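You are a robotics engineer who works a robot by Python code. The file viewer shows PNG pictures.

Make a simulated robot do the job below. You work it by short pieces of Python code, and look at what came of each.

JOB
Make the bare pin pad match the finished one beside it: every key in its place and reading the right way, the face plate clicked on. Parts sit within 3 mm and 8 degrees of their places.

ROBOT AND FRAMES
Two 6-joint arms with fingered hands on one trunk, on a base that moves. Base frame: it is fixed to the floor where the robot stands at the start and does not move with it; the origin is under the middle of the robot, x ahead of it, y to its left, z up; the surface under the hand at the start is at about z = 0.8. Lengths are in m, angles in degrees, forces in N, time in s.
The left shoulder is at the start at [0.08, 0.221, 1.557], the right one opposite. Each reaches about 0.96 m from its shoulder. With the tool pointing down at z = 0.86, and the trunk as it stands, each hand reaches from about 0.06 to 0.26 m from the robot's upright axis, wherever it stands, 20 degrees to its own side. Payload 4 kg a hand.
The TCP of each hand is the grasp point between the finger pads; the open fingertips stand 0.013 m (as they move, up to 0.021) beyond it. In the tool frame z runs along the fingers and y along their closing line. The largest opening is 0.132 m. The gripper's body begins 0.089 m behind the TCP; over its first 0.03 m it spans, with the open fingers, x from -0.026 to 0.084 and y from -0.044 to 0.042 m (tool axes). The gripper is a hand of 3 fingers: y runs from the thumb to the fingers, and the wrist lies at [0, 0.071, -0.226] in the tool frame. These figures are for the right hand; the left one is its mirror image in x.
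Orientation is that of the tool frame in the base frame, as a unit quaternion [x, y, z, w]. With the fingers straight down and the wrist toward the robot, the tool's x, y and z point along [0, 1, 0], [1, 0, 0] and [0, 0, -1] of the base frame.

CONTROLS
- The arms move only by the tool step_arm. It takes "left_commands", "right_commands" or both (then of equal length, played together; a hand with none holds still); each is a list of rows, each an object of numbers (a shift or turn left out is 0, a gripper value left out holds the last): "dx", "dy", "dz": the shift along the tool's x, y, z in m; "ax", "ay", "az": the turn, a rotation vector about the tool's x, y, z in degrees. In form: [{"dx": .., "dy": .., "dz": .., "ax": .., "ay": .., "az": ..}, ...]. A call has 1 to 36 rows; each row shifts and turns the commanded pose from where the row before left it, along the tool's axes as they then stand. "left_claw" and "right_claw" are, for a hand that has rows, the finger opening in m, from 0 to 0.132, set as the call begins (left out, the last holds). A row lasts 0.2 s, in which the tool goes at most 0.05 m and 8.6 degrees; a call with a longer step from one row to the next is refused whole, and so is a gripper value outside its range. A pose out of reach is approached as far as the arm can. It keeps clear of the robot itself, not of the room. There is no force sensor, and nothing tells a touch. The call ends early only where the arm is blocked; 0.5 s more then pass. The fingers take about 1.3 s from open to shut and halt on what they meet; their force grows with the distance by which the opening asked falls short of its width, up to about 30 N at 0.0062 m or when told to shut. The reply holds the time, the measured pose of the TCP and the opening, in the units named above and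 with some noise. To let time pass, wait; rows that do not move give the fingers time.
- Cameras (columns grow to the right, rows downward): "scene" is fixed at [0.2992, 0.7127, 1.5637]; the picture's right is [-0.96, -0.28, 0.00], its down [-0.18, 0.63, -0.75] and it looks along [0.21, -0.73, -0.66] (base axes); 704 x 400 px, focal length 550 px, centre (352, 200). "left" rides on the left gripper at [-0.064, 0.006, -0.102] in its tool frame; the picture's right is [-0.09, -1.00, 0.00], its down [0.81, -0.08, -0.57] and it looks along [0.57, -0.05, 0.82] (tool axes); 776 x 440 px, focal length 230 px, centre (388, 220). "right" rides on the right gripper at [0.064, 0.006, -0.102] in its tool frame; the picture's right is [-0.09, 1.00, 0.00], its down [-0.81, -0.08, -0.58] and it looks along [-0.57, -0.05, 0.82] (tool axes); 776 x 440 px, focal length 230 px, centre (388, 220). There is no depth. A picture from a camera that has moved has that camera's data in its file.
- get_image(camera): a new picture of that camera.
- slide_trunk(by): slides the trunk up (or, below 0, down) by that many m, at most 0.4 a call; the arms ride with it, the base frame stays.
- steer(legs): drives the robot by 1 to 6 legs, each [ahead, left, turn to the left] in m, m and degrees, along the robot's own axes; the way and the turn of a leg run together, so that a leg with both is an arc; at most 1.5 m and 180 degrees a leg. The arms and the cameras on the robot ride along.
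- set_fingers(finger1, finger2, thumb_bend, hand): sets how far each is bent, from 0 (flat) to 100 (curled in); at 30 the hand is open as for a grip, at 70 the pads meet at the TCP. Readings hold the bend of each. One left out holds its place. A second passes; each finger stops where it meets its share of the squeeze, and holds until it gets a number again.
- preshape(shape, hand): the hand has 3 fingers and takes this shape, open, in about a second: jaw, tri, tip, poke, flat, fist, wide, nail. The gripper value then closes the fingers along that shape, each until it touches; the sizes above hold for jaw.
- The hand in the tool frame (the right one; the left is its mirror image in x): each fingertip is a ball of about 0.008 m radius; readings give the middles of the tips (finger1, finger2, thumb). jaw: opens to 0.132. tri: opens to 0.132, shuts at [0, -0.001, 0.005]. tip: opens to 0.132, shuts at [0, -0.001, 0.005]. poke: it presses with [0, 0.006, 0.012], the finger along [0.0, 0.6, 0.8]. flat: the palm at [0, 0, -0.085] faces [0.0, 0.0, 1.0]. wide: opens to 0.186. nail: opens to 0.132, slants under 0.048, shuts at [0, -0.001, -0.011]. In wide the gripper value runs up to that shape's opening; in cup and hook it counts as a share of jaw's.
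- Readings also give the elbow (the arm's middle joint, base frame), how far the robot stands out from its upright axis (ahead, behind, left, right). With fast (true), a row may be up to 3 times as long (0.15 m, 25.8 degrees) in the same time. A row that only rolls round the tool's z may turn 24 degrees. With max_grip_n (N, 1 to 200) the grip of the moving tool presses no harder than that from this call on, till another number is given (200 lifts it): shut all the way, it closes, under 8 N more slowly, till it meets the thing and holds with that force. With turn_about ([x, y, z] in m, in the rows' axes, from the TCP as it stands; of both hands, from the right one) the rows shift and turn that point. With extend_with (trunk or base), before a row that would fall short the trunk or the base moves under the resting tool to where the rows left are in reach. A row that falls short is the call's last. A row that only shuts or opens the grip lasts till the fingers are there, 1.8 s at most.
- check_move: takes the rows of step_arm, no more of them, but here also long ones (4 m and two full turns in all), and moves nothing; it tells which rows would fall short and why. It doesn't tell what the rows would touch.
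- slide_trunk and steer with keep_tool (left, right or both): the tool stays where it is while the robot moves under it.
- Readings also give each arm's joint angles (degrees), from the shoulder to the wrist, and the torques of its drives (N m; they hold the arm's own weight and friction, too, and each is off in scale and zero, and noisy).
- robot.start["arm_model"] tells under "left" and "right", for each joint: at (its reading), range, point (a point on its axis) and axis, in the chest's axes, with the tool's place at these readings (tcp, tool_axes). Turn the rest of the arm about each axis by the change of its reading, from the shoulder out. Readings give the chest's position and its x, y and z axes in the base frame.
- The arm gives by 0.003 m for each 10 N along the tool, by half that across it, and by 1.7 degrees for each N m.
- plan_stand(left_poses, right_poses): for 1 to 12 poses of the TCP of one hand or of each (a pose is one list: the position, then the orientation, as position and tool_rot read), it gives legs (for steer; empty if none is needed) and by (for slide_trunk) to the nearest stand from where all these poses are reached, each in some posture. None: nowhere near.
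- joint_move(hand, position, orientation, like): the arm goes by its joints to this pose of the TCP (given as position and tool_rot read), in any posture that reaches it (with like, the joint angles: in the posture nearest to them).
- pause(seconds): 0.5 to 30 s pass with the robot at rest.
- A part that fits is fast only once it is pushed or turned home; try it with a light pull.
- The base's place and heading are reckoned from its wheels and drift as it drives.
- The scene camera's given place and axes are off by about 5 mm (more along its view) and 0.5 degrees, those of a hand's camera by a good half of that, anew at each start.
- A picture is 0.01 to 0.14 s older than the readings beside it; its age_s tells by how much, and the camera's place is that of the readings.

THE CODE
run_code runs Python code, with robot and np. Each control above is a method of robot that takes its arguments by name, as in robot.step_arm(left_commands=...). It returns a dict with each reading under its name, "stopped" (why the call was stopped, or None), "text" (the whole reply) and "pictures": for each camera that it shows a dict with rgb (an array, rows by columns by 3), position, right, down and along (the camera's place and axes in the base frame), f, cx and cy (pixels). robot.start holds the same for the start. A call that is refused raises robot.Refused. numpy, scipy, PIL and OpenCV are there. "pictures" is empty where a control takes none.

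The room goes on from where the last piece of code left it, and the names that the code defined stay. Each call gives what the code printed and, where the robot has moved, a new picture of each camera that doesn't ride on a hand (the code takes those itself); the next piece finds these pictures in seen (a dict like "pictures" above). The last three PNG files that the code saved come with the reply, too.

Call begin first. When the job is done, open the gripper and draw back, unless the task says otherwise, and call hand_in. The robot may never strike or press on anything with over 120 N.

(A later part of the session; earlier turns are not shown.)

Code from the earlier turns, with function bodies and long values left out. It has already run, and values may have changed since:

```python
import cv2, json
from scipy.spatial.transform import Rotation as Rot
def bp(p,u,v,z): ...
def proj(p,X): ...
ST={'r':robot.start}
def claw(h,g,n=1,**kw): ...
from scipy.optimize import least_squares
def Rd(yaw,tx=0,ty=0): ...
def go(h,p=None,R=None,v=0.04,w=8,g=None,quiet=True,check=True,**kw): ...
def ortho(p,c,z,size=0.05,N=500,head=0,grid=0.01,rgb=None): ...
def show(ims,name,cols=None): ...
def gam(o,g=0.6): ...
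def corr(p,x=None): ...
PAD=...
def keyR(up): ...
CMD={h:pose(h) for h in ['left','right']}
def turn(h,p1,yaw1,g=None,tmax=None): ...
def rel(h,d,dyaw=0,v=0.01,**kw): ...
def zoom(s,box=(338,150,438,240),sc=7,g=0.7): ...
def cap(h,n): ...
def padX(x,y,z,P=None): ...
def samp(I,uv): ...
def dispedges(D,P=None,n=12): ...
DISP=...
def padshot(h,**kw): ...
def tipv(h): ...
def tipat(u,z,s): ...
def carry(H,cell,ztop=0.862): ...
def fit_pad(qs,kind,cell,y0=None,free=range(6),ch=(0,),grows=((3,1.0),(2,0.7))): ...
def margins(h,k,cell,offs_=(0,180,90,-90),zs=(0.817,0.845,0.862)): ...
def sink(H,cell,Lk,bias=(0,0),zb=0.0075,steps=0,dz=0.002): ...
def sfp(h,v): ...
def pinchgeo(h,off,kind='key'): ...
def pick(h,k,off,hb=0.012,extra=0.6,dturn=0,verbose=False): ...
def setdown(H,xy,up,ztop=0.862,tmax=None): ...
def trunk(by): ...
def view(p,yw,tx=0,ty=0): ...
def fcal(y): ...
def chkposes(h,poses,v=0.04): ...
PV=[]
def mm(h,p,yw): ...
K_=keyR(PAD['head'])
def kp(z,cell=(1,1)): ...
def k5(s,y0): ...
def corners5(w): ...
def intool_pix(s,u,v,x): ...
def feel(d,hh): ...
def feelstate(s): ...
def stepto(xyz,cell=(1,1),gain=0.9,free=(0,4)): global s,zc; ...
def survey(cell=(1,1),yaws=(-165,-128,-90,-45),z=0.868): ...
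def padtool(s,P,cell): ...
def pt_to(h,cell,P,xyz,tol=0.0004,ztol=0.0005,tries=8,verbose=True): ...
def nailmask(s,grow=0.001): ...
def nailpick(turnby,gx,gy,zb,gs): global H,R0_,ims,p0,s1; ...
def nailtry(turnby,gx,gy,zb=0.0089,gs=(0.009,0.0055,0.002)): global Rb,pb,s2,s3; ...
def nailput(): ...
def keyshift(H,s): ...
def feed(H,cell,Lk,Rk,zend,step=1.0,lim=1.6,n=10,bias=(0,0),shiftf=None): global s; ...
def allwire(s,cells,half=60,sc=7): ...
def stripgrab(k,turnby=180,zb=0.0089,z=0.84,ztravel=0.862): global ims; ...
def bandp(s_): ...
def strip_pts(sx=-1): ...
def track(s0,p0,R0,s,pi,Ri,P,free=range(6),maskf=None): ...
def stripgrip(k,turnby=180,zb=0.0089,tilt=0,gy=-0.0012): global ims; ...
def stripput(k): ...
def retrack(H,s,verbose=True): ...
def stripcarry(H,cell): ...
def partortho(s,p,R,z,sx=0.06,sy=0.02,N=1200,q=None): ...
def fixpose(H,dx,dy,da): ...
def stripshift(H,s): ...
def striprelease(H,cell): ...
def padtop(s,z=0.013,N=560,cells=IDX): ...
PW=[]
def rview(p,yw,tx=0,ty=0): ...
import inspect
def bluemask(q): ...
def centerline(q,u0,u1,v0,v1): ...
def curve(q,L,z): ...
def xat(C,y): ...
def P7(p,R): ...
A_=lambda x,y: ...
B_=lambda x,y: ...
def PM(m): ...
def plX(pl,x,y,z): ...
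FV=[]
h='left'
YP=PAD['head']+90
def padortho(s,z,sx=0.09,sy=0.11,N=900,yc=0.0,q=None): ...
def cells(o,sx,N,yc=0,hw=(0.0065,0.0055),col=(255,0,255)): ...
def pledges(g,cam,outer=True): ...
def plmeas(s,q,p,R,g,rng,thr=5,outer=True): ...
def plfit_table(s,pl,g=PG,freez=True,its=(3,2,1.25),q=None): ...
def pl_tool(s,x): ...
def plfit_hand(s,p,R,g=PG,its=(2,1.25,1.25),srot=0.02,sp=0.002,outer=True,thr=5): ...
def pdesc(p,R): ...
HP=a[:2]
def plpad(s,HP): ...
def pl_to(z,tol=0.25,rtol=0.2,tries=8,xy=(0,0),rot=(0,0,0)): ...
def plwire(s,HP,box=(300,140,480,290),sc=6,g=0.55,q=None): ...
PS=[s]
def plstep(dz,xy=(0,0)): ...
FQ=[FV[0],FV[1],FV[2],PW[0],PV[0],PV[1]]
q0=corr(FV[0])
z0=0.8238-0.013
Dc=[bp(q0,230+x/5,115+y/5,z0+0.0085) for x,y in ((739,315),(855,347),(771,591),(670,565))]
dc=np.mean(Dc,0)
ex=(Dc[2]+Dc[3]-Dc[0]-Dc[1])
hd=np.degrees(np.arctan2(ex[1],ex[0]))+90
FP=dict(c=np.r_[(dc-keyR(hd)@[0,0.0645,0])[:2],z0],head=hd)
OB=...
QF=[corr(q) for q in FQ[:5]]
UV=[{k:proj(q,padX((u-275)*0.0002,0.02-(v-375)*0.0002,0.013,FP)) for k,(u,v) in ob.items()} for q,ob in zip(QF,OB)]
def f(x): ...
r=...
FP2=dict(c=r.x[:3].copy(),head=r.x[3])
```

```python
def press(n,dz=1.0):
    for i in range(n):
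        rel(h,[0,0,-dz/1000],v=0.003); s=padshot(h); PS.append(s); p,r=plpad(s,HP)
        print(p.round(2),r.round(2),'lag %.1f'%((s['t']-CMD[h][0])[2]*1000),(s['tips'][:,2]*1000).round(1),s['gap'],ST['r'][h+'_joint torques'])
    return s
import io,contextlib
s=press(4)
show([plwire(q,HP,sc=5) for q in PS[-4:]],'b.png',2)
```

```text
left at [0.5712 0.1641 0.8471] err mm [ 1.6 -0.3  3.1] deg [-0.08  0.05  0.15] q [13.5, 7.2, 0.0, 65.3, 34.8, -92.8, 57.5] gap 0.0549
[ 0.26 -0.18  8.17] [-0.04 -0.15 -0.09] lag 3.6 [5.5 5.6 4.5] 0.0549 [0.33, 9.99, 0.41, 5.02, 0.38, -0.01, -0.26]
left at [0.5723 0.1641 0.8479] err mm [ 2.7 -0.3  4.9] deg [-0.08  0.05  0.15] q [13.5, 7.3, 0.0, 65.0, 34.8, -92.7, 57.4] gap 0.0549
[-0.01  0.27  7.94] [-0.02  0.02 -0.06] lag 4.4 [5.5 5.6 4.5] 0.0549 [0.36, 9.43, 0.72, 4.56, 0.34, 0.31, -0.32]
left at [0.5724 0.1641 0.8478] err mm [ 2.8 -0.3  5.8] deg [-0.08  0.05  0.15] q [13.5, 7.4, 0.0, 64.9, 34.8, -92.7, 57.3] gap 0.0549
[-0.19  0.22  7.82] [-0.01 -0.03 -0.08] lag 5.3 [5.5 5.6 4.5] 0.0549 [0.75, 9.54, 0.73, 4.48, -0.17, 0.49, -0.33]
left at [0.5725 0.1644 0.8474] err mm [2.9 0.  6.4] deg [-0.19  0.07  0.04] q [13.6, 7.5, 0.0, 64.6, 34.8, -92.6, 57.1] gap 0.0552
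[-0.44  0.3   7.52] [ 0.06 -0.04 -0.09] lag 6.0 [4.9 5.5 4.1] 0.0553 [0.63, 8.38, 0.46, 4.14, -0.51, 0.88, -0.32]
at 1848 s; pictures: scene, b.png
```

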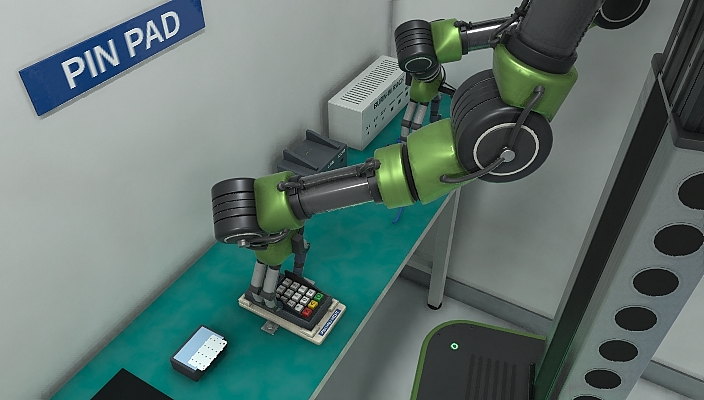

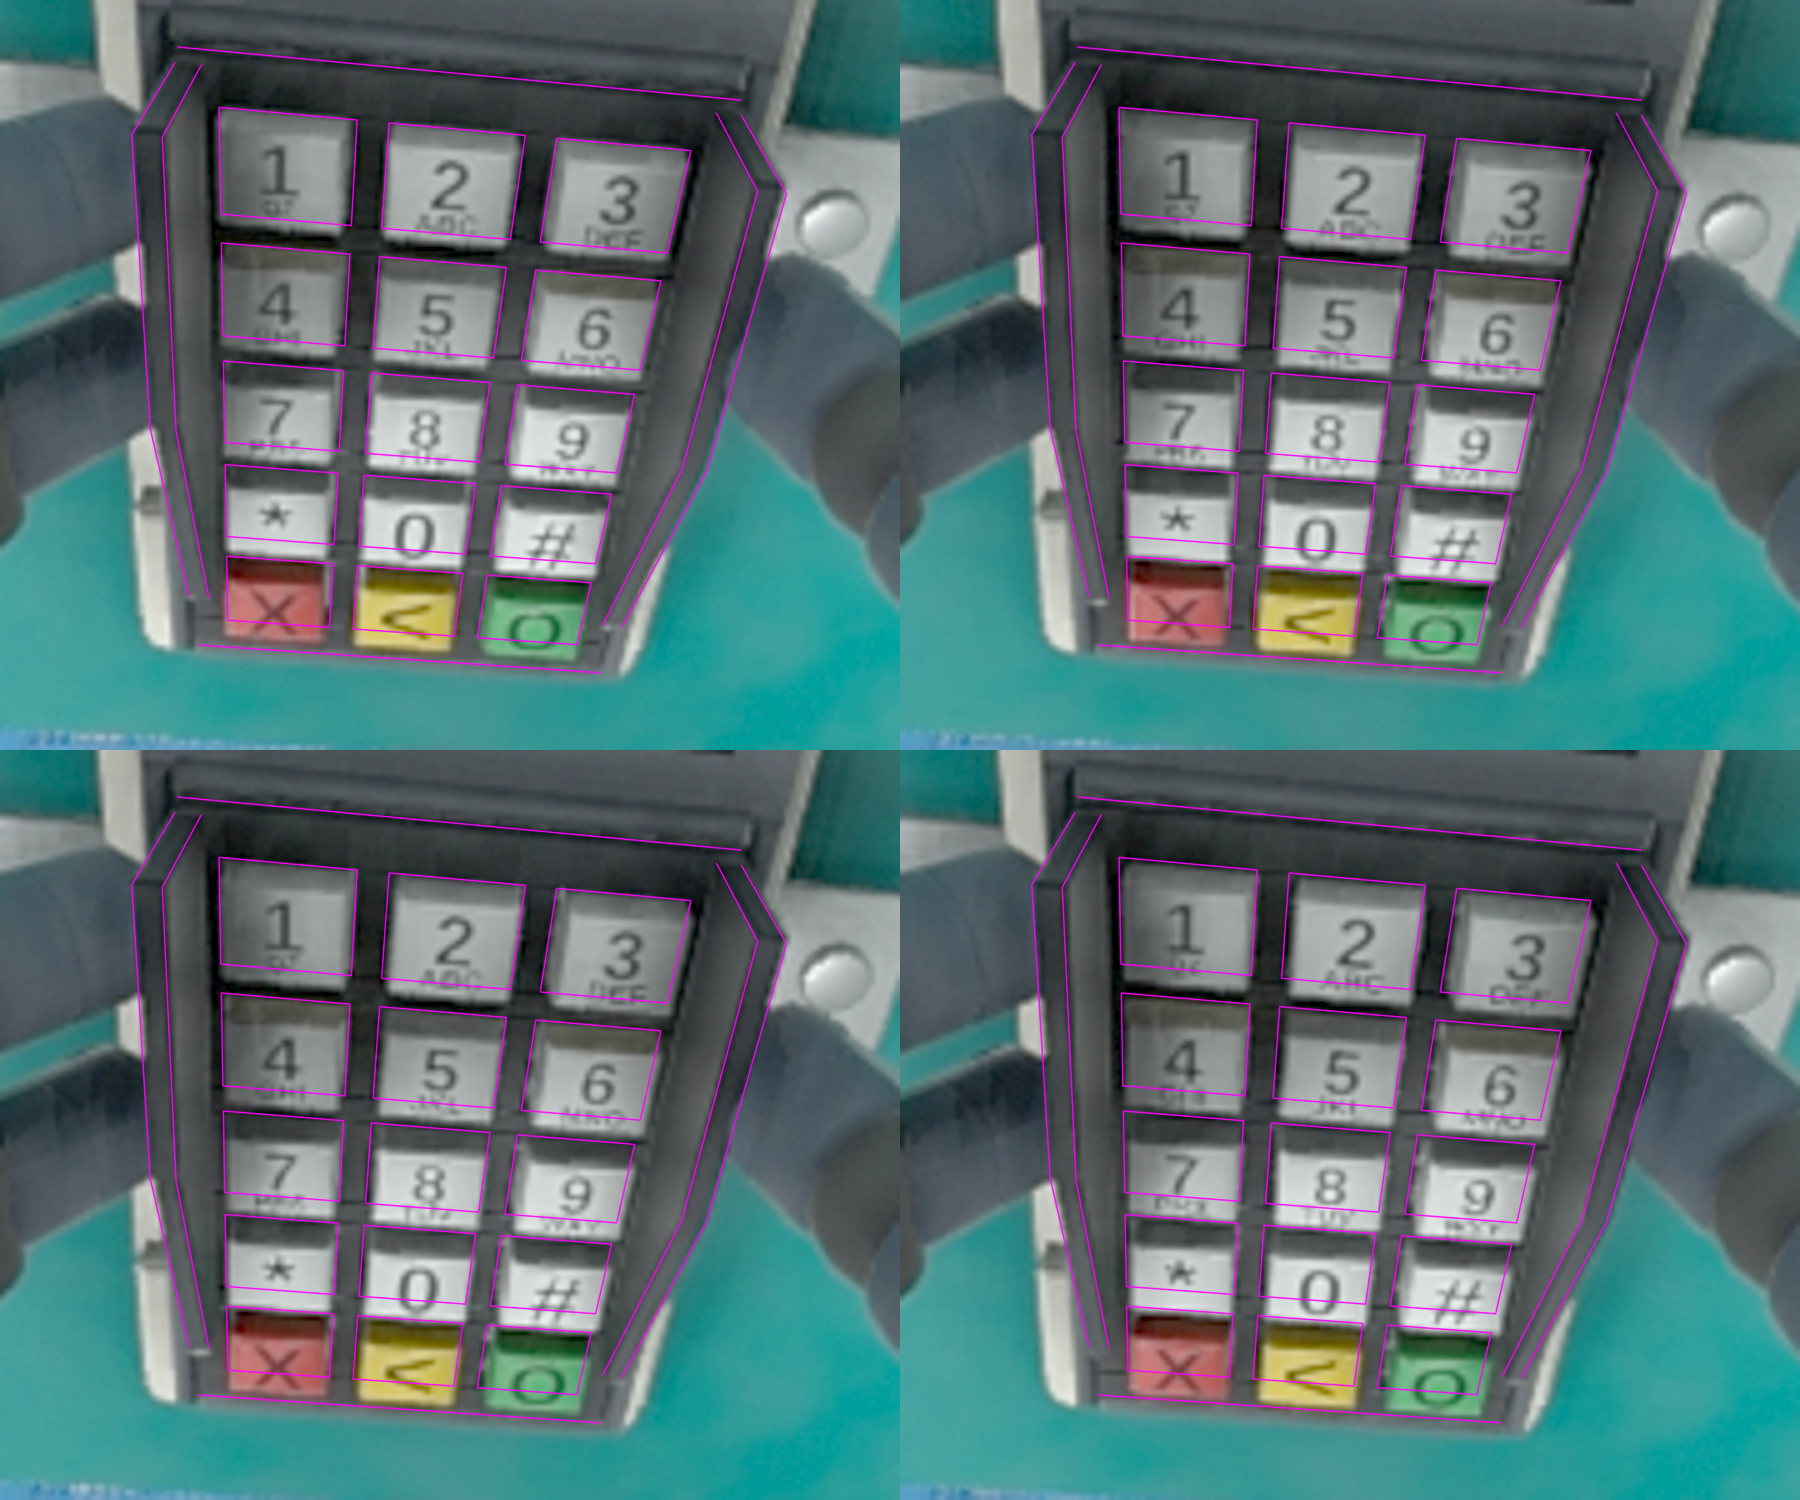

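```python
claw(h,0.0,3,max_grip_n=20)
s=press(4)
show([plwire(q,HP,sc=5) for q in PS[-4:]],'b.png',2)
```

```text
left at [0.5729 0.1656 0.8462] err mm [3.3 1.2 6.2] deg [ 0.02 -0.07  0.04] q [13.5, 7.5, 0.0, 64.6, 34.7, -92.4, 57.1] gap 0.0548
[-0.03  0.31  6.89] [ 0.03  0.1  -0.09] lag 6.4 [4.9 5.5 3.6] 0.0548 [1.52, 8.86, 0.75, 3.34, -0.35, 0.7, -0.37]
left at [0.5729 0.1655 0.846 ] err mm [3.3 1.1 7. ] deg [ 0.12 -0.2   0.04] q [13.5, 7.4, 0.0, 64.6, 34.7, -92.3, 57.1] gap 0.0548
[0.02 0.28 6.67] [ 0.1   0.12 -0.09] lag 7.2 [4.9 5.5 3.6] 0.055 [0.92, 6.78, 0.63, 2.71, -0.5, 0.54, -0.26]
left at [0.5728 0.1655 0.8459] err mm [3.2 1.1 7.9] deg [ 0.12 -0.2   0.04] q [13.5, 7.4, 0.0, 64.6, 34.7, -92.3, 57.1] gap 0.055
[0.03 0.27 6.69] [ 0.1   0.12 -0.09] lag 8.2 [4.9 5.5 3.6] 0.055 [0.98, 7.05, 0.81, 2.85, -0.5, 0.55, -0.23]
left at [0.5729 0.1655 0.8458] err mm [3.3 1.1 8.8] deg [ 0.12 -0.2   0.04] q [13.5, 7.5, 0.0, 64.5, 34.7, -92.2, 57.0] gap 0.055
[0.05 0.28 6.42] [ 0.13  0.13 -0.09] lag 8.9 [4.9 4.1 3.6] 0.055 [0.91, 6.13, 0.52, 2.3, -0.6, 0.65, -0.33]
at 1852 s; pictures: scene, b.png
```

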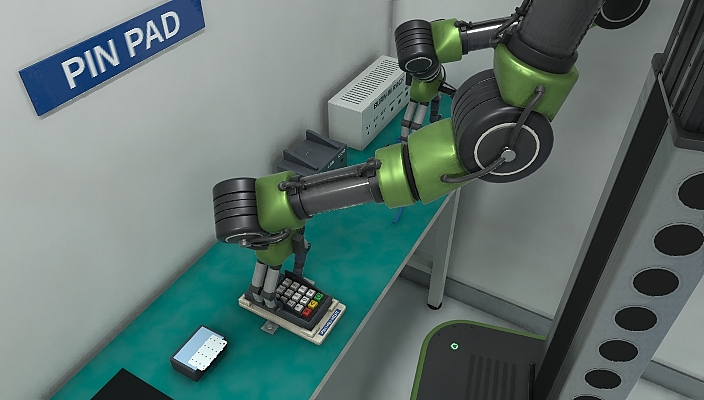

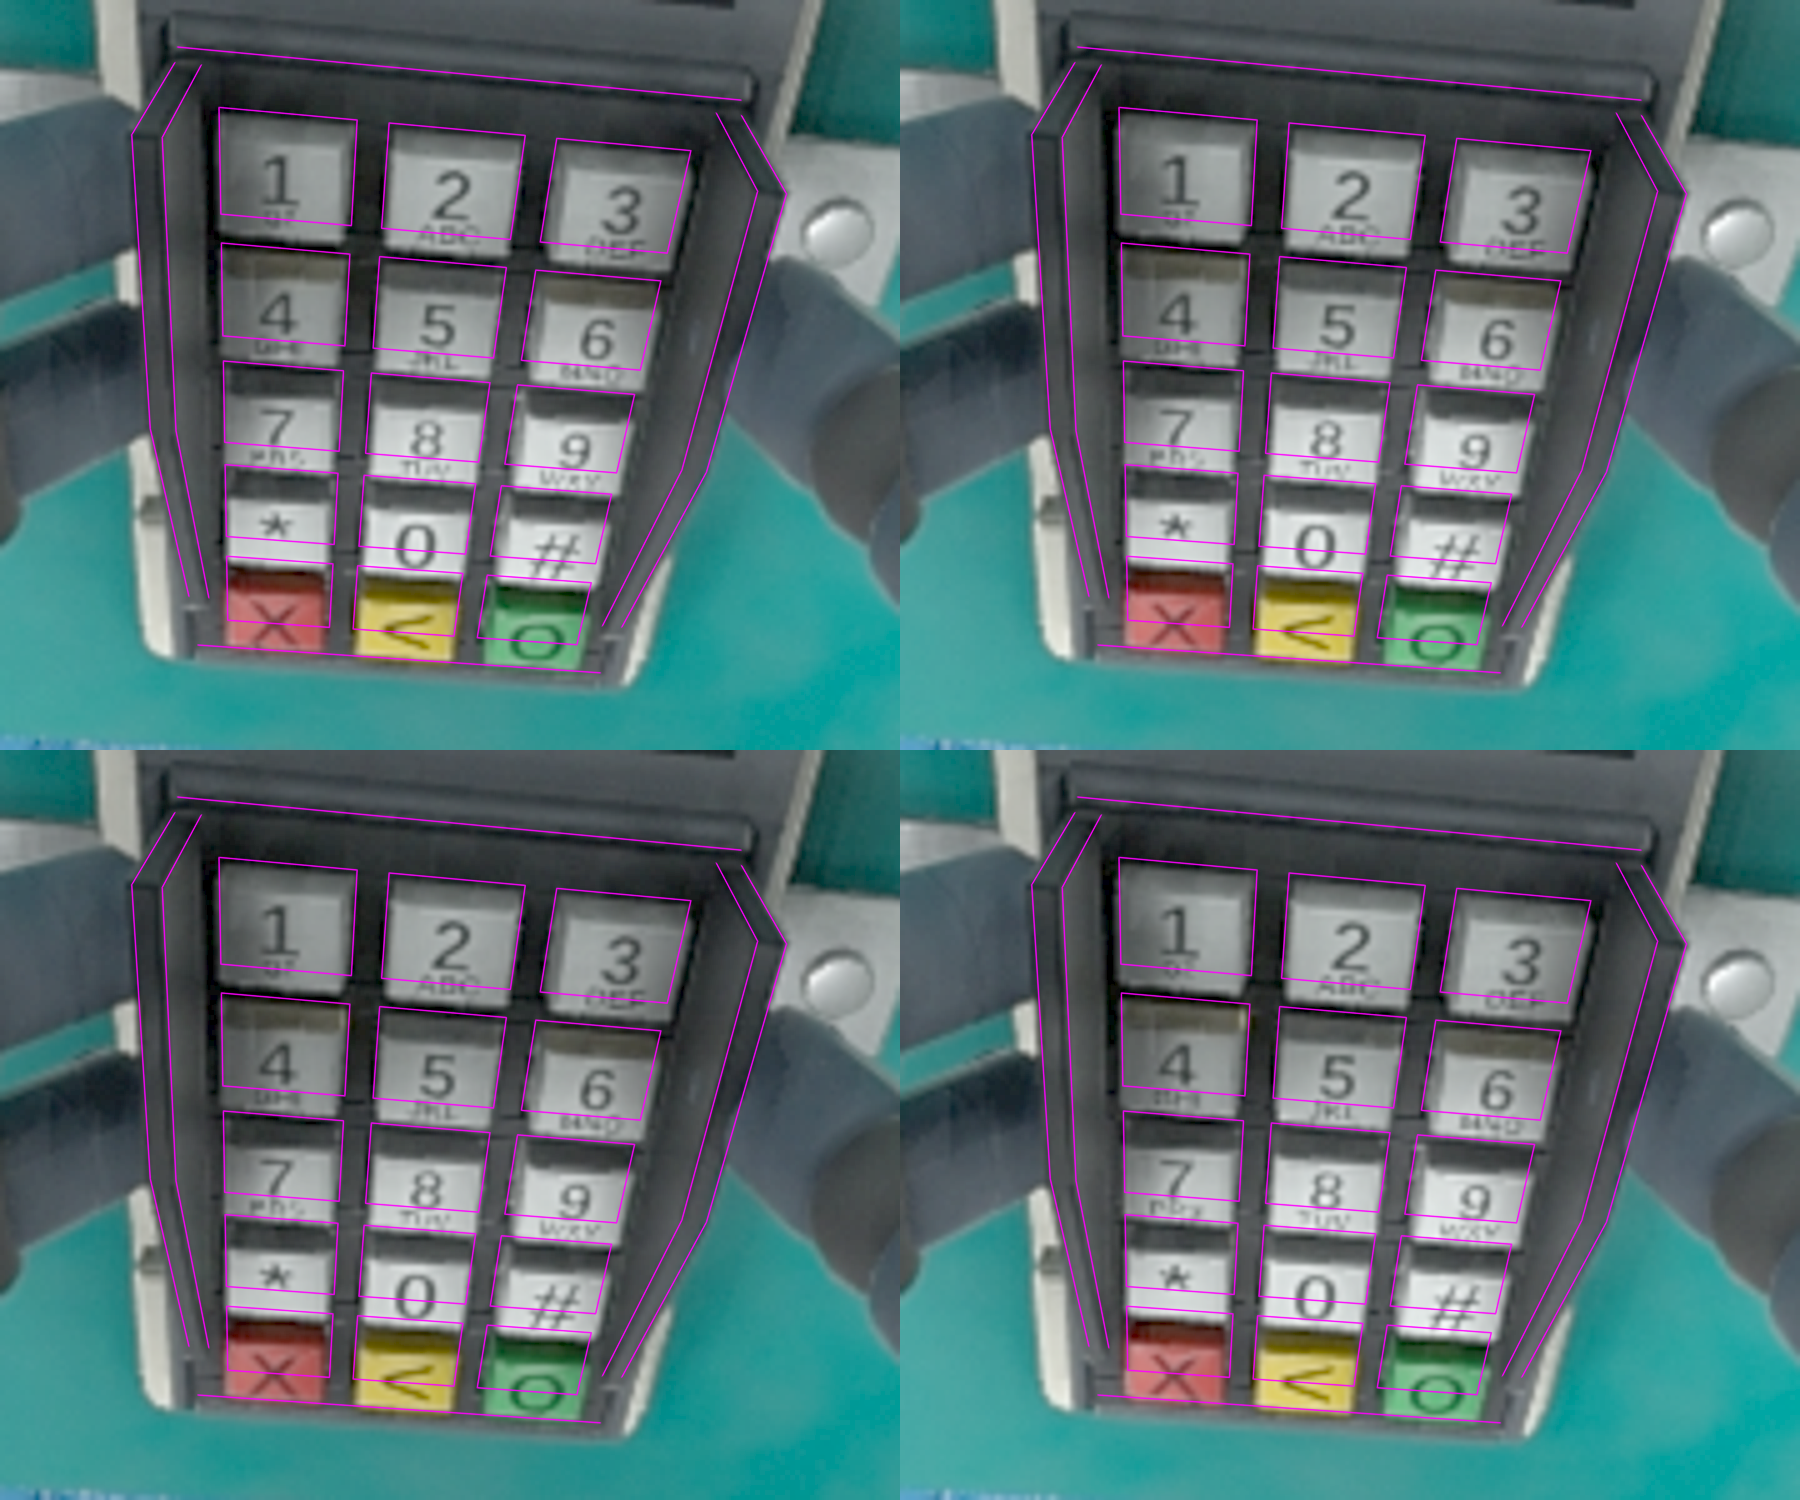

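```python
cap(h,10)
s=press(3,-2.3)
claw(h,0.062,5); claw(h,0.07,3,max_grip_n=200)
s=padshot(h); PS.append(s); sR=s
def plinhand(s,x,y,z,rx=0,ry=0,rz=0):
    R=K_@Rot.from_rotvec(np.radians([rx,ry,rz])).as_matrix(); return s['Rt'].T@(padX(x/1000,y/1000,z/1000)-s['t']),s['Rt'].T@R
show([plwire(s,plinhand(s,0,0,6.1),sc=6),zoom(s,(300,140,480,290),6,0.5)],'b.png')
```

```text
left at [0.5722 0.1632 0.8461] err mm [ 2.6 -1.2  6.8] deg [ 0.01 -0.19 -0.08] q [13.5, 7.4, 0.0, 64.5, 34.8, -92.2, 57.0] gap 0.0558
[-0.1   0.45  6.54] [ 0.16  0.03 -0.09] lag 6.8 [5.5 3.9 4.2] 0.0558 [0.03, 8.89, 0.88, 3.15, 0.18, 0.67, -0.43]
left at [0.5723 0.1634 0.8464] err mm [ 2.7 -1.   4.8] deg [ 0.01 -0.19 -0.08] q [13.5, 7.5, 0.0, 64.6, 34.8, -92.4, 57.0] gap 0.056
[-0.23  0.34  6.62] [ 0.13 -0.01 -0.09] lag 4.5 [5.5 3.9 4.2] 0.056 [0.7, 9.12, 0.7, 4.09, -0.15, 0.53, -0.36]
[-0.02  0.22  7.24] [ 0.14  0.03 -0.09] lag 2.9 [5.5 4.7 4.2] 0.0558 [0.21, 8.82, 0.85, 4.41, 0.17, -0.14, -0.2]
at 1859 s; pictures: scene
```

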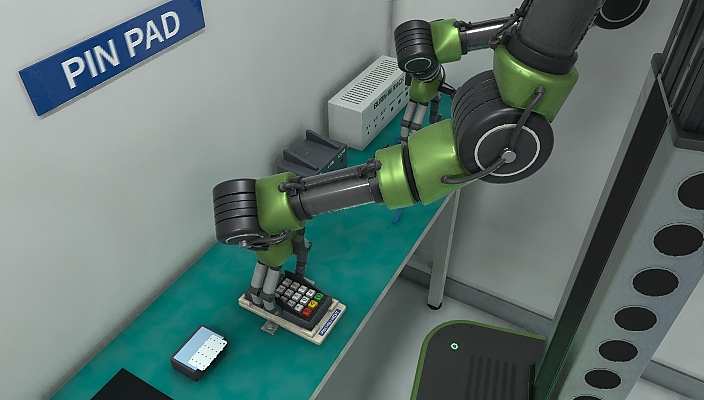

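```python
rel(h,[0,0,0.02],v=0.008); s=padshot(h); PS.append(s)
show([plwire(sR,plinhand(sR,0,0,6.1),sc=5),zoom(sR,(300,140,480,290),5,0.5),plwire(s,plinhand(s,0,0,6.1),box=(315,125,465,265),sc=6),zoom(s,(315,125,465,265),6,0.5)],'b.png',2)
```

```text
at 1860 s; pictures: scene, b.png
```

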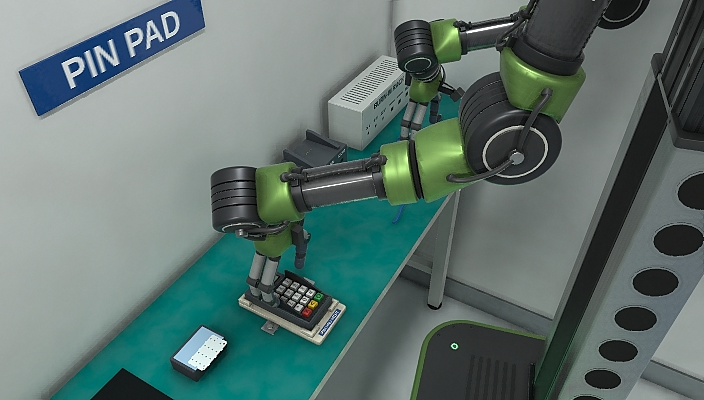

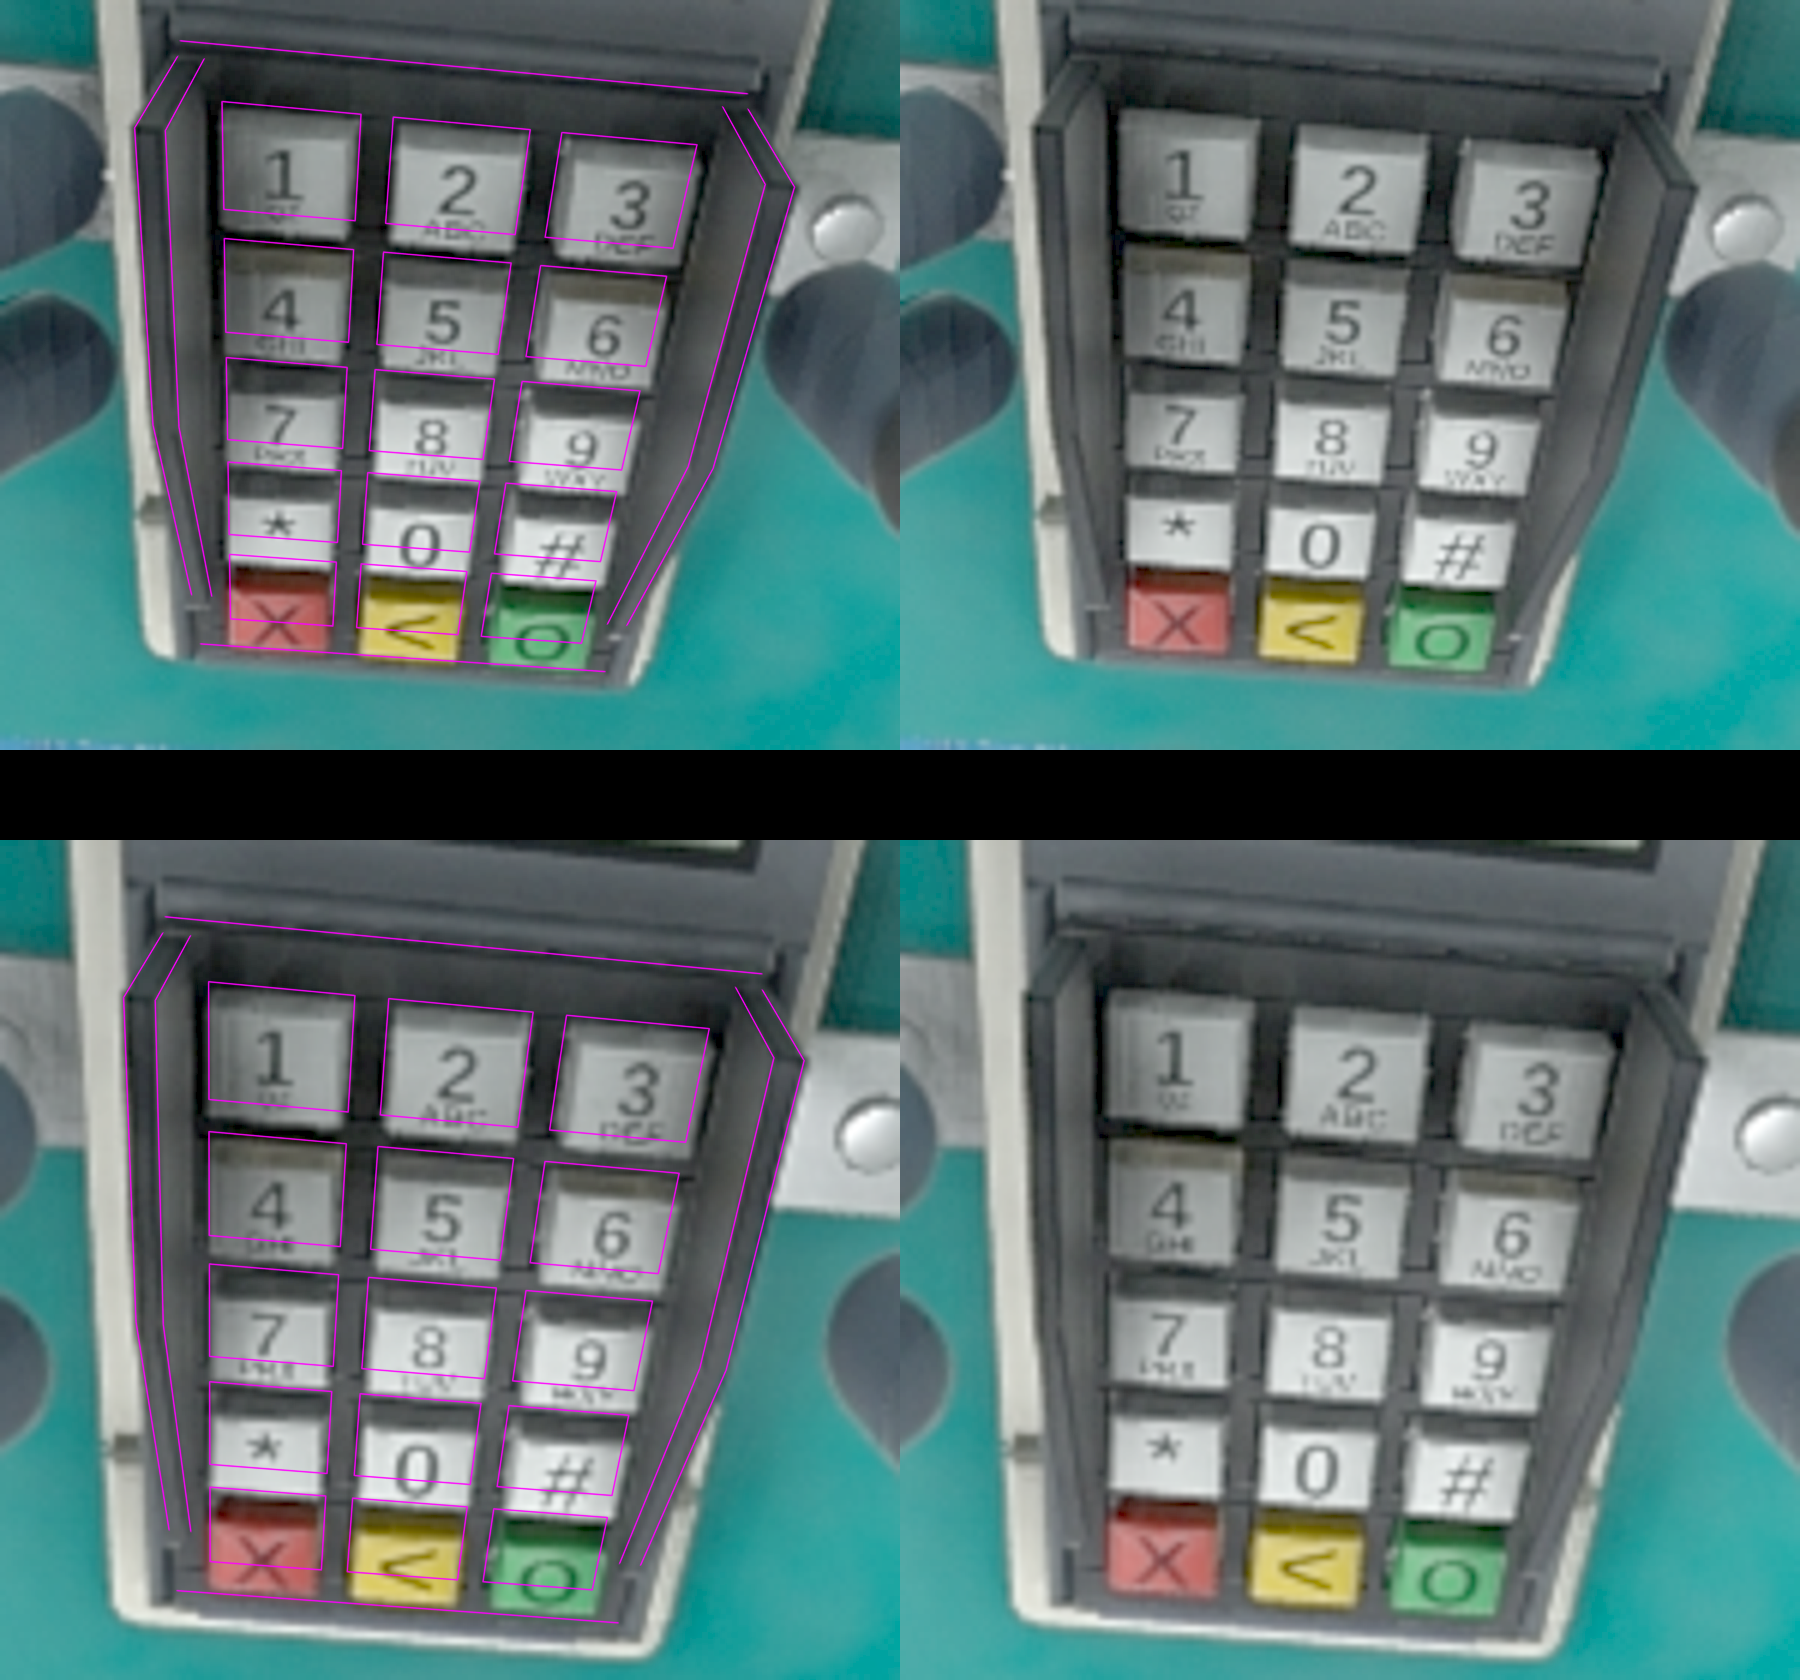

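```python
def padwire(s,x,y,z,rx=0,ry=0,rz=0,box=None,sc=5,g=0.55):
    HPq=plinhand(s,x,y,z,rx,ry,rz)
    if box is None:
        uv=proj(s['o'],padX(np.array([-1,1,1,-1,-1,1,1,-1])*0.036,np.array([-1,-1,1,1,-1,-1,1,1])*0.05,np.array([0,0,0,0,1,1,1,1])*0.028)); box=tuple(int(v) for v in np.r_[uv.min(0),uv.max(0)])
    return plwire(s,HPq,box=box,sc=sc,g=g),zoom(s,box,sc,g)
rel(h,[0,0,0.012],v=0.01); claw(h,0.11,3)
turn(h,padX(-0.02,0.005,0.058),PAD['head']+180-4)
sS=padshot(h); print(sS['o']['n'],sS['o']['d'],padtool(sS,np.zeros(3),(2,1)))
show([gam(sS['rgb'],0.6)],'a.png'); show(list(padwire(sS,0,0,6.1)),'b.png')
```

```text
72 [ 0.0013  0.0006 -0.002   0.     -0.     -0.    ] [-21.2737   8.542   59.2294]
at 1866 s; pictures: scene, a.png, b.png
```

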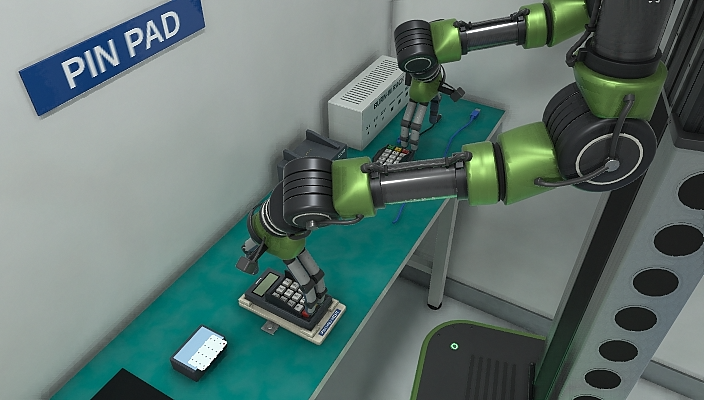

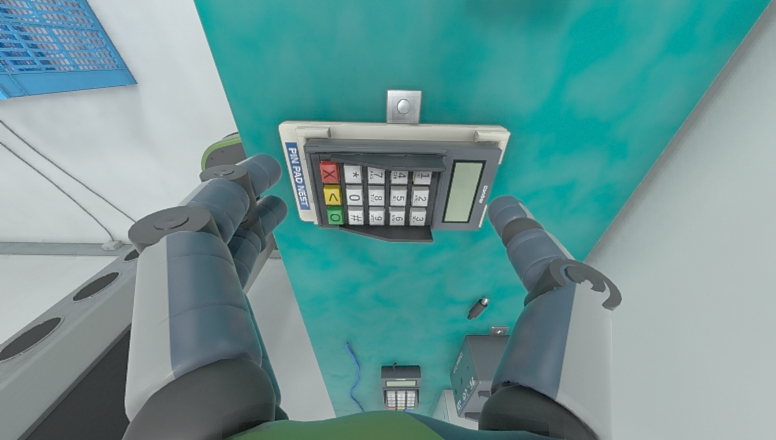

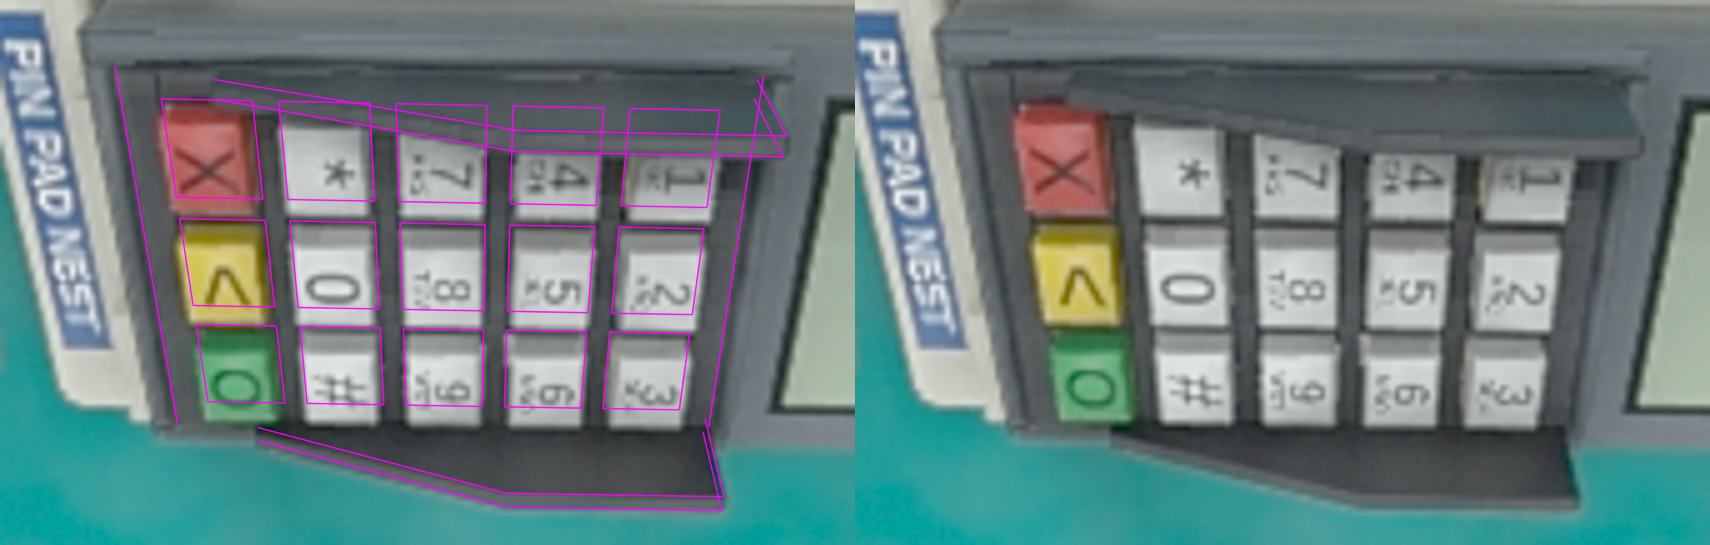

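```python
YS=np.array([-0.024,-0.018,-0.012,-0.006,0.0,0.006,0.014,0.02,0.026,0.032,0.038])
def wingz(y): return np.interp(y,[-0.0296,0.010,0.0426],[0.0058,0.0211,0.0211])
def wingtrace(s,q,P,sx=1,d=np.zeros(3)):
    I=s['rgb'].astype(float); I=I[...,1]; out=[]
    for y in YS:
        ys=y+np.linspace(-0.0025,0.0025,11); dz=np.arange(-0.005,0.008,0.0001)
        X=padX(sx*0.02975,ys[:,None],0.006+wingz(ys)[:,None]+dz[None],P)+d
        pr=samp(I,proj(q,X)).mean(0); g=pr[8:]-pr[:-8]; k=g.argmax(); w=np.clip(g-0.5*g[k],0,None); out.append((w*dz[4:-4]).sum()/w.sum()*1000 if g[k]>8 else np.nan)
    return np.array(out).round(1)
print('y   ',YS*1000)
print('mine',wingtrace(sS,sS['o'],PAD))
for i in range(3): print('fin ',wingtrace(FQ[i],QF[i],FP2,d=r.x[12+3*i:15+3*i]) if len(np.atleast_1d(getattr(r,'x',[])))>20 else 'no r')
```

```text
y    [-24. -18. -12.  -6.   0.   6.  14.  20.  26.  32.  38.]
mine [0.5 1.5 1.4 1.2 0.9 0.8 0.7 0.6 0.5 0.4 0. ]
fin  [ nan  nan  nan  nan -0.3 -0.4 -0.5 -0.5 -0.5 -0.4 -0.3]
fin  [-1.3 -0.8 -0.9 -0.9 -1.  -1.1 -0.9 -1.  -0.9 -0.7 -0.7]
fin  [-0.1  0.  -0.2 -0.4 -0.6 -0.8 -0.5 -0.5 -0.5 -0.7 -1.8]
at 1866 s; pictures: none, as the robot has not moved
```

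```python
turn(h,padX(0,-0.01,0.062),YP)
claw(h,0.050,5)
Rp=Rd(YP,0,19)
if (K_.T@Rp[:,2])[1]<0: Rp=Rd(YP,0,-19)
print(K_.T@Rp)
print(chkposes(h,[(padX(0,-0.017,0.05),Rp),(padX(0,-0.017,0.022),Rp)]))
go(h,padX(0,-0.017,0.048),Rp,v=0.015,w=5)
s=padshot(h); print(s['o']['n'],s['o']['d'],padtool(s,np.zeros(3),(2,1)))
def tipspad(s): return np.array([padtool(s,t,(2,1)) for t in s['tips']]).round(1)
print(tipspad(s))
show([gam(cv2.resize(s['rgb'],None,fx=2,fy=2,interpolation=cv2.INTER_CUBIC),0.6)],'a.png')
```

```text
[[ 0.     -1.     -0.    ]
 [-0.9455 -0.      0.3256]
 [-0.3256  0.     -0.9455]]
every row is in reach
left at [0.5372 0.1752 0.8723] err mm [2.3 0.2 3. ] deg [ 0.01 -0.27  0.09] q [23.4, -8.1, 0.0, 84.2, 41.4, -90.8, 40.2] gap 0.0496
72 [ 0.0006  0.0004 -0.001   0.     -0.0001 -0.0001] [ -1.7398 -14.482   50.2534]
[[-34.5  -1.3  49.1]
 [-34.7 -24.6  41.7]
 [ 32.8 -13.   46.4]]
at 1873 s; pictures: scene, a.png
```

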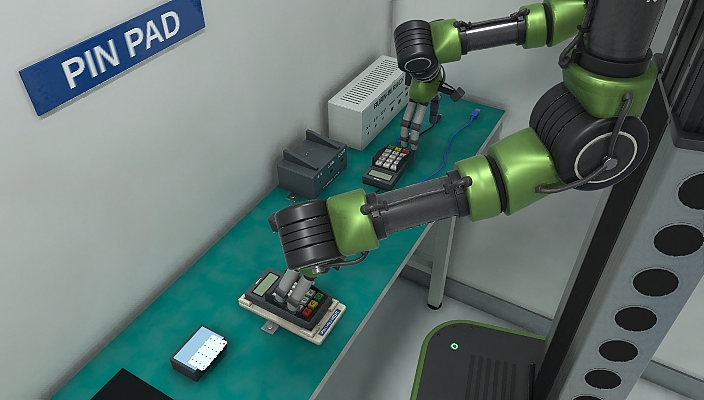

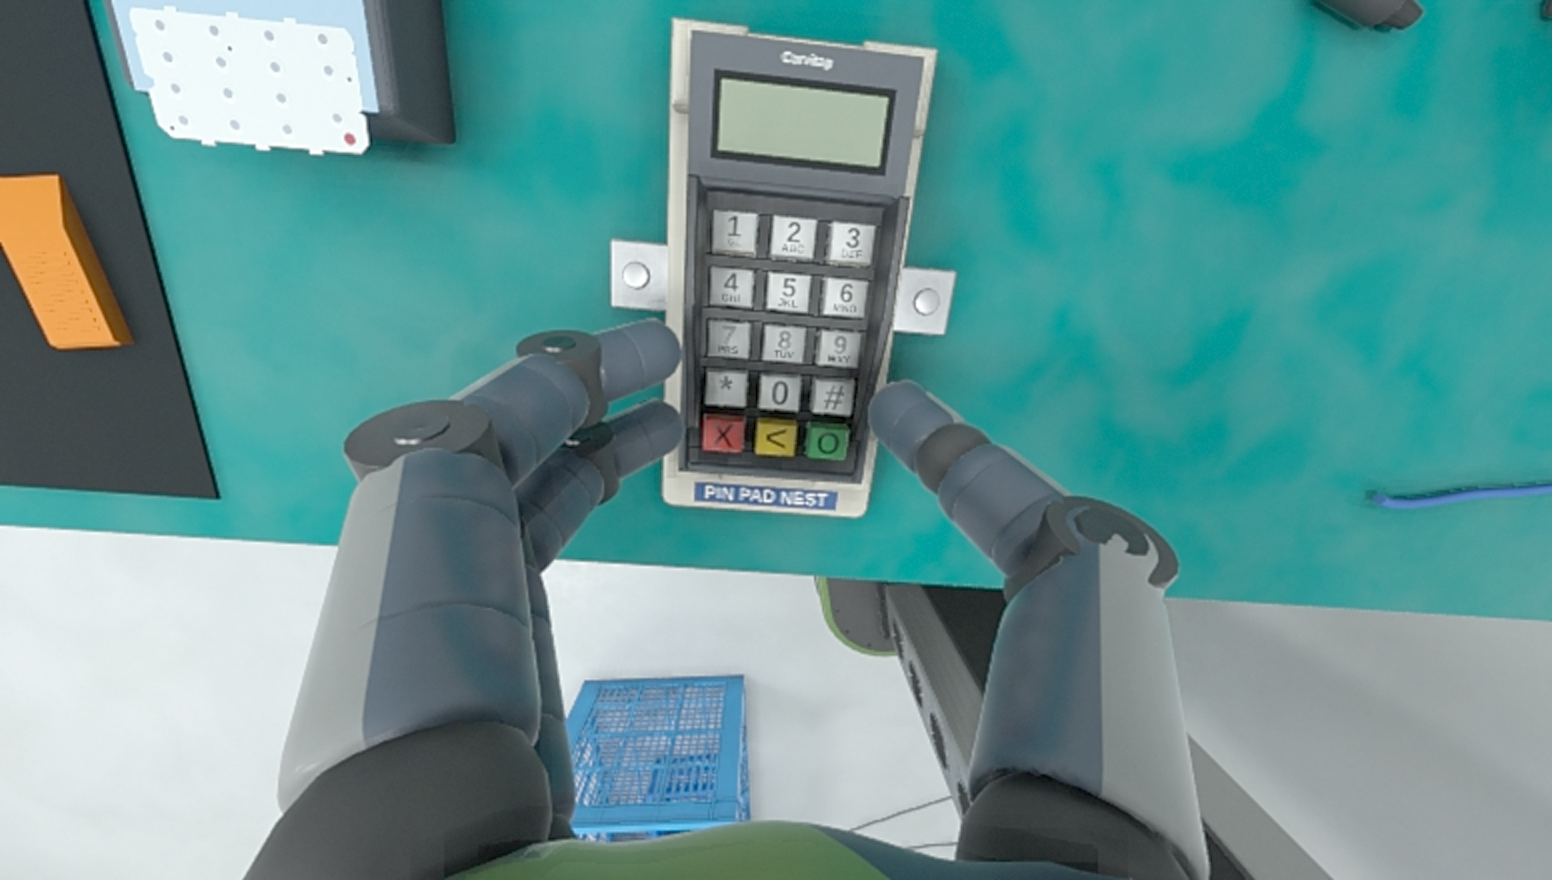

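```python
claw(h,0.047,5)
s=pt_to(h,(2,1),np.array([0,-0.0007,0.0]),(0,-16.5,37),tol=0.0006,ztol=0.001,tries=5)
QS=[s]
def press2(n,dz=1.0):
    for i in range(n):
        with contextlib.redirect_stdout(io.StringIO()): rel(h,[0,0,-dz/1000],v=0.003)
        s=padshot(h); QS.append(s)
        print(padtool(s,np.zeros(3),(2,1)).round(1),'lag %.1f'%((s['t']-CMD[h][0])[2]*1000),tipspad(s).tolist(),s['o']['n'],ST['r'][h+'_joint torques'][1::2])
    return s
s=press2(2,1.5); s=press2(8)
show([padortho(q,0.012,0.09,0.11,600) for q in (QS[0],QS[4],QS[-1])],'b.png')
```

```text
at [ -0.96 -14.53  50.21] 72 lag 2.2
  at [ -0.48 -16.37  35.54] 72 lag 0.8
  at [ -0.37 -16.4   38.09] 72 lag 1.8
  at [  0.65 -15.96  37.41] 72 lag 1.9
  at [ -0.15 -16.5   36.64] 72 lag 1.5
[ -0.7 -16.4  35.3] lag 1.6 [[-33.0, -2.8, 34.4], [-31.8, -25.6, 27.6], [32.1, -14.7, 31.2]] 72 [7.16, 6.58, 0.1]
[  0.  -17.3  33. ] lag 0.8 [[-32.3, -3.7, 32.1], [-32.1, -26.8, 24.6], [32.8, -15.6, 28.9]] 72 [7.4, 6.6, 0.23]
[  0.1 -17.4  32.9] lag 1.7 [[-32.2, -3.7, 32.0], [-32.0, -26.9, 24.5], [32.9, -15.6, 28.8]] 72 [6.27, 6.28, 0.04]
[ -0.1 -17.3  32.9] lag 2.7 [[-31.2, -4.5, 32.9], [-31.6, -27.0, 24.7], [32.7, -15.6, 28.7]] 72 [6.19, 5.71, 0.38]
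[ -0.1 -17.2  32.7] lag 3.5 [[-31.2, -4.4, 32.6], [-31.6, -26.9, 24.4], [32.7, -15.5, 28.4]] 72 [7.4, 5.06, 0.3]
[ -0.3 -17.3  32.6] lag 4.4 [[-31.4, -4.5, 32.6], [-31.7, -26.9, 24.4], [32.5, -15.9, 28.7]] 72 [6.61, 4.56, 0.49]
[ -0.4 -17.3  32.5] lag 5.3 [[-31.5, -4.5, 32.5], [-31.8, -26.9, 24.2], [32.4, -15.9, 28.6]] 72 [5.69, 4.62, 0.45]
[ -0.3 -17.3  32.2] lag 6.0 [[-31.4, -4.5, 32.4], [-31.8, -26.9, 24.1], [32.5, -15.9, 28.1]] 72 [5.24, 3.65, 0.46]
[ -0.2 -17.3  31.9] lag 6.7 [[-31.4, -4.6, 32.2], [-31.0, -26.6, 23.8], [32.5, -15.9, 27.8]] 72 [4.59, 3.1, 0.58]
[ -0.1 -17.5  31.7] lag 7.6 [[-33.0, -5.0, 31.4], [-31.9, -27.0, 23.6], [32.6, -16.1, 27.6]] 72 [4.02, 2.75, 0.31]
at 1891 s; pictures: scene, b.png
```

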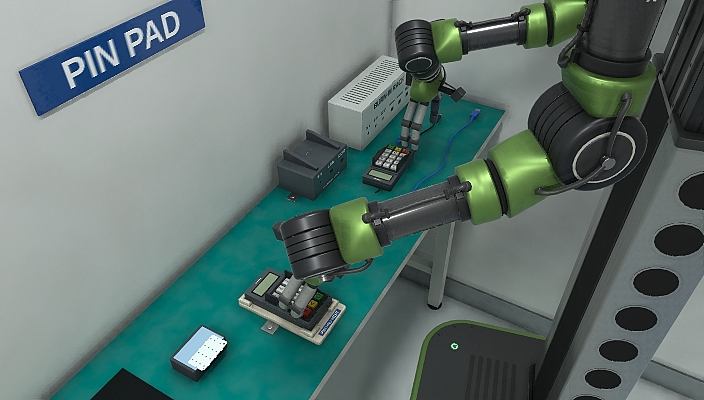

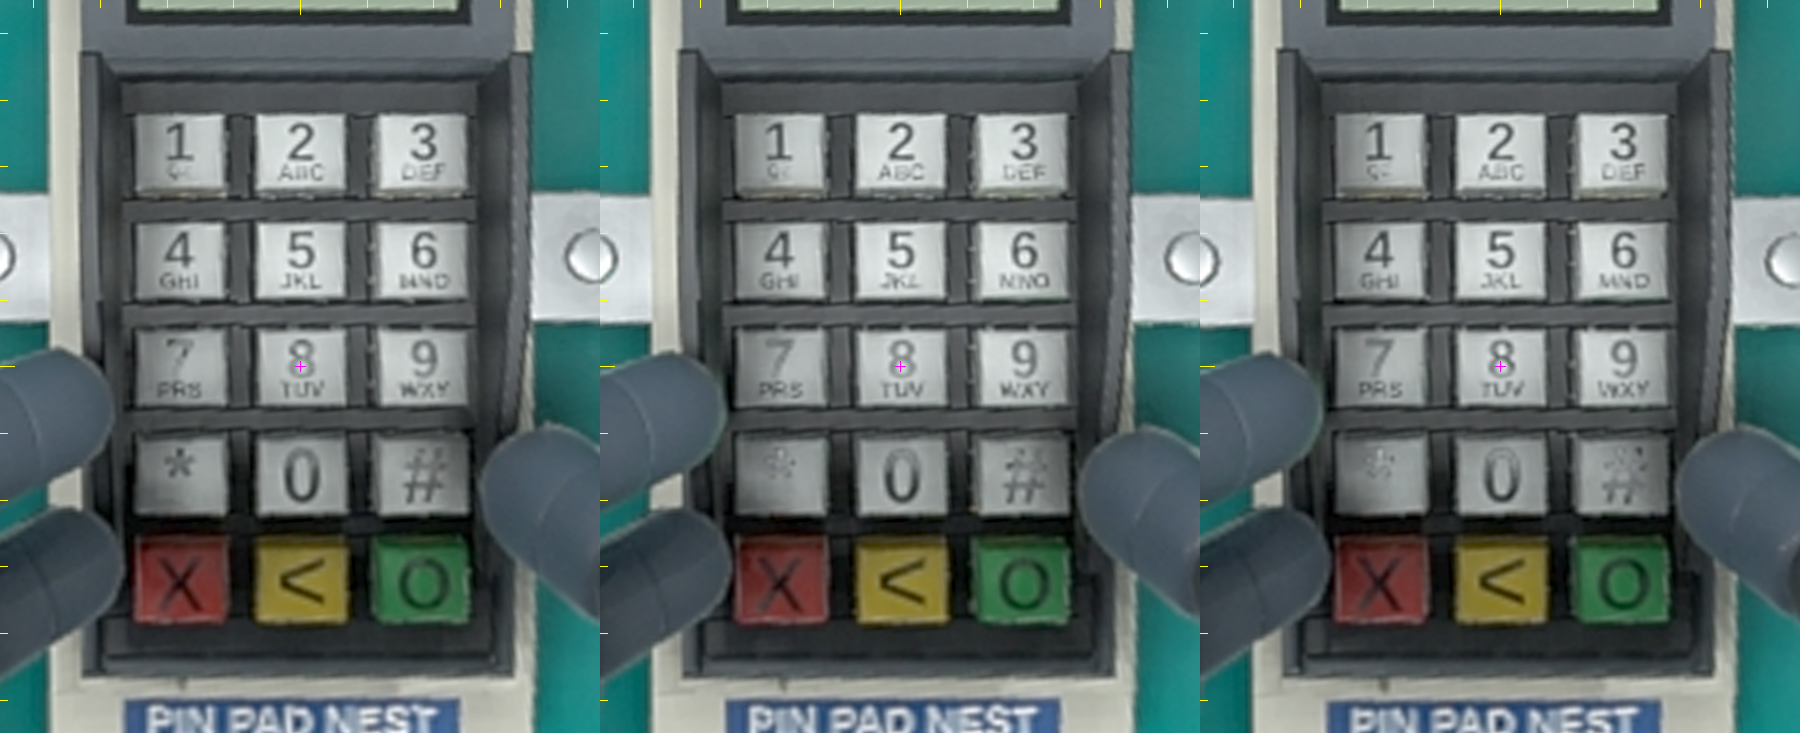

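```python
s=press2(4)
show([padortho(q,0.012,0.09,0.11,600) for q in (QS[2],QS[-5],QS[-1])],'b.png')
```

```text
[  0.1 -17.4  31.6] lag 8.4 [[-32.8, -4.9, 31.2], [-31.7, -27.0, 23.5], [32.8, -16.3, 27.5]] 72 [4.42, 1.42, 0.53]
[ -0.3 -17.4  31.5] lag 9.3 [[-33.2, -4.9, 31.1], [-32.1, -27.0, 23.4], [33.0, -16.3, 27.1]] 72 [3.36, 1.26, 0.64]
[ -0.6 -17.4  31.3] lag 10.1 [[-31.9, -4.0, 31.0], [-32.7, -26.9, 23.5], [32.7, -16.3, 26.9]] 72 [2.45, 0.77, 0.66]
[ -0.7 -17.5  31.4] lag 11.2 [[-32.0, -4.1, 31.1], [-32.9, -27.0, 23.7], [32.6, -16.4, 27.0]] 72 [2.89, 0.95, 0.63]
at 1895 s; pictures: scene, b.png
```

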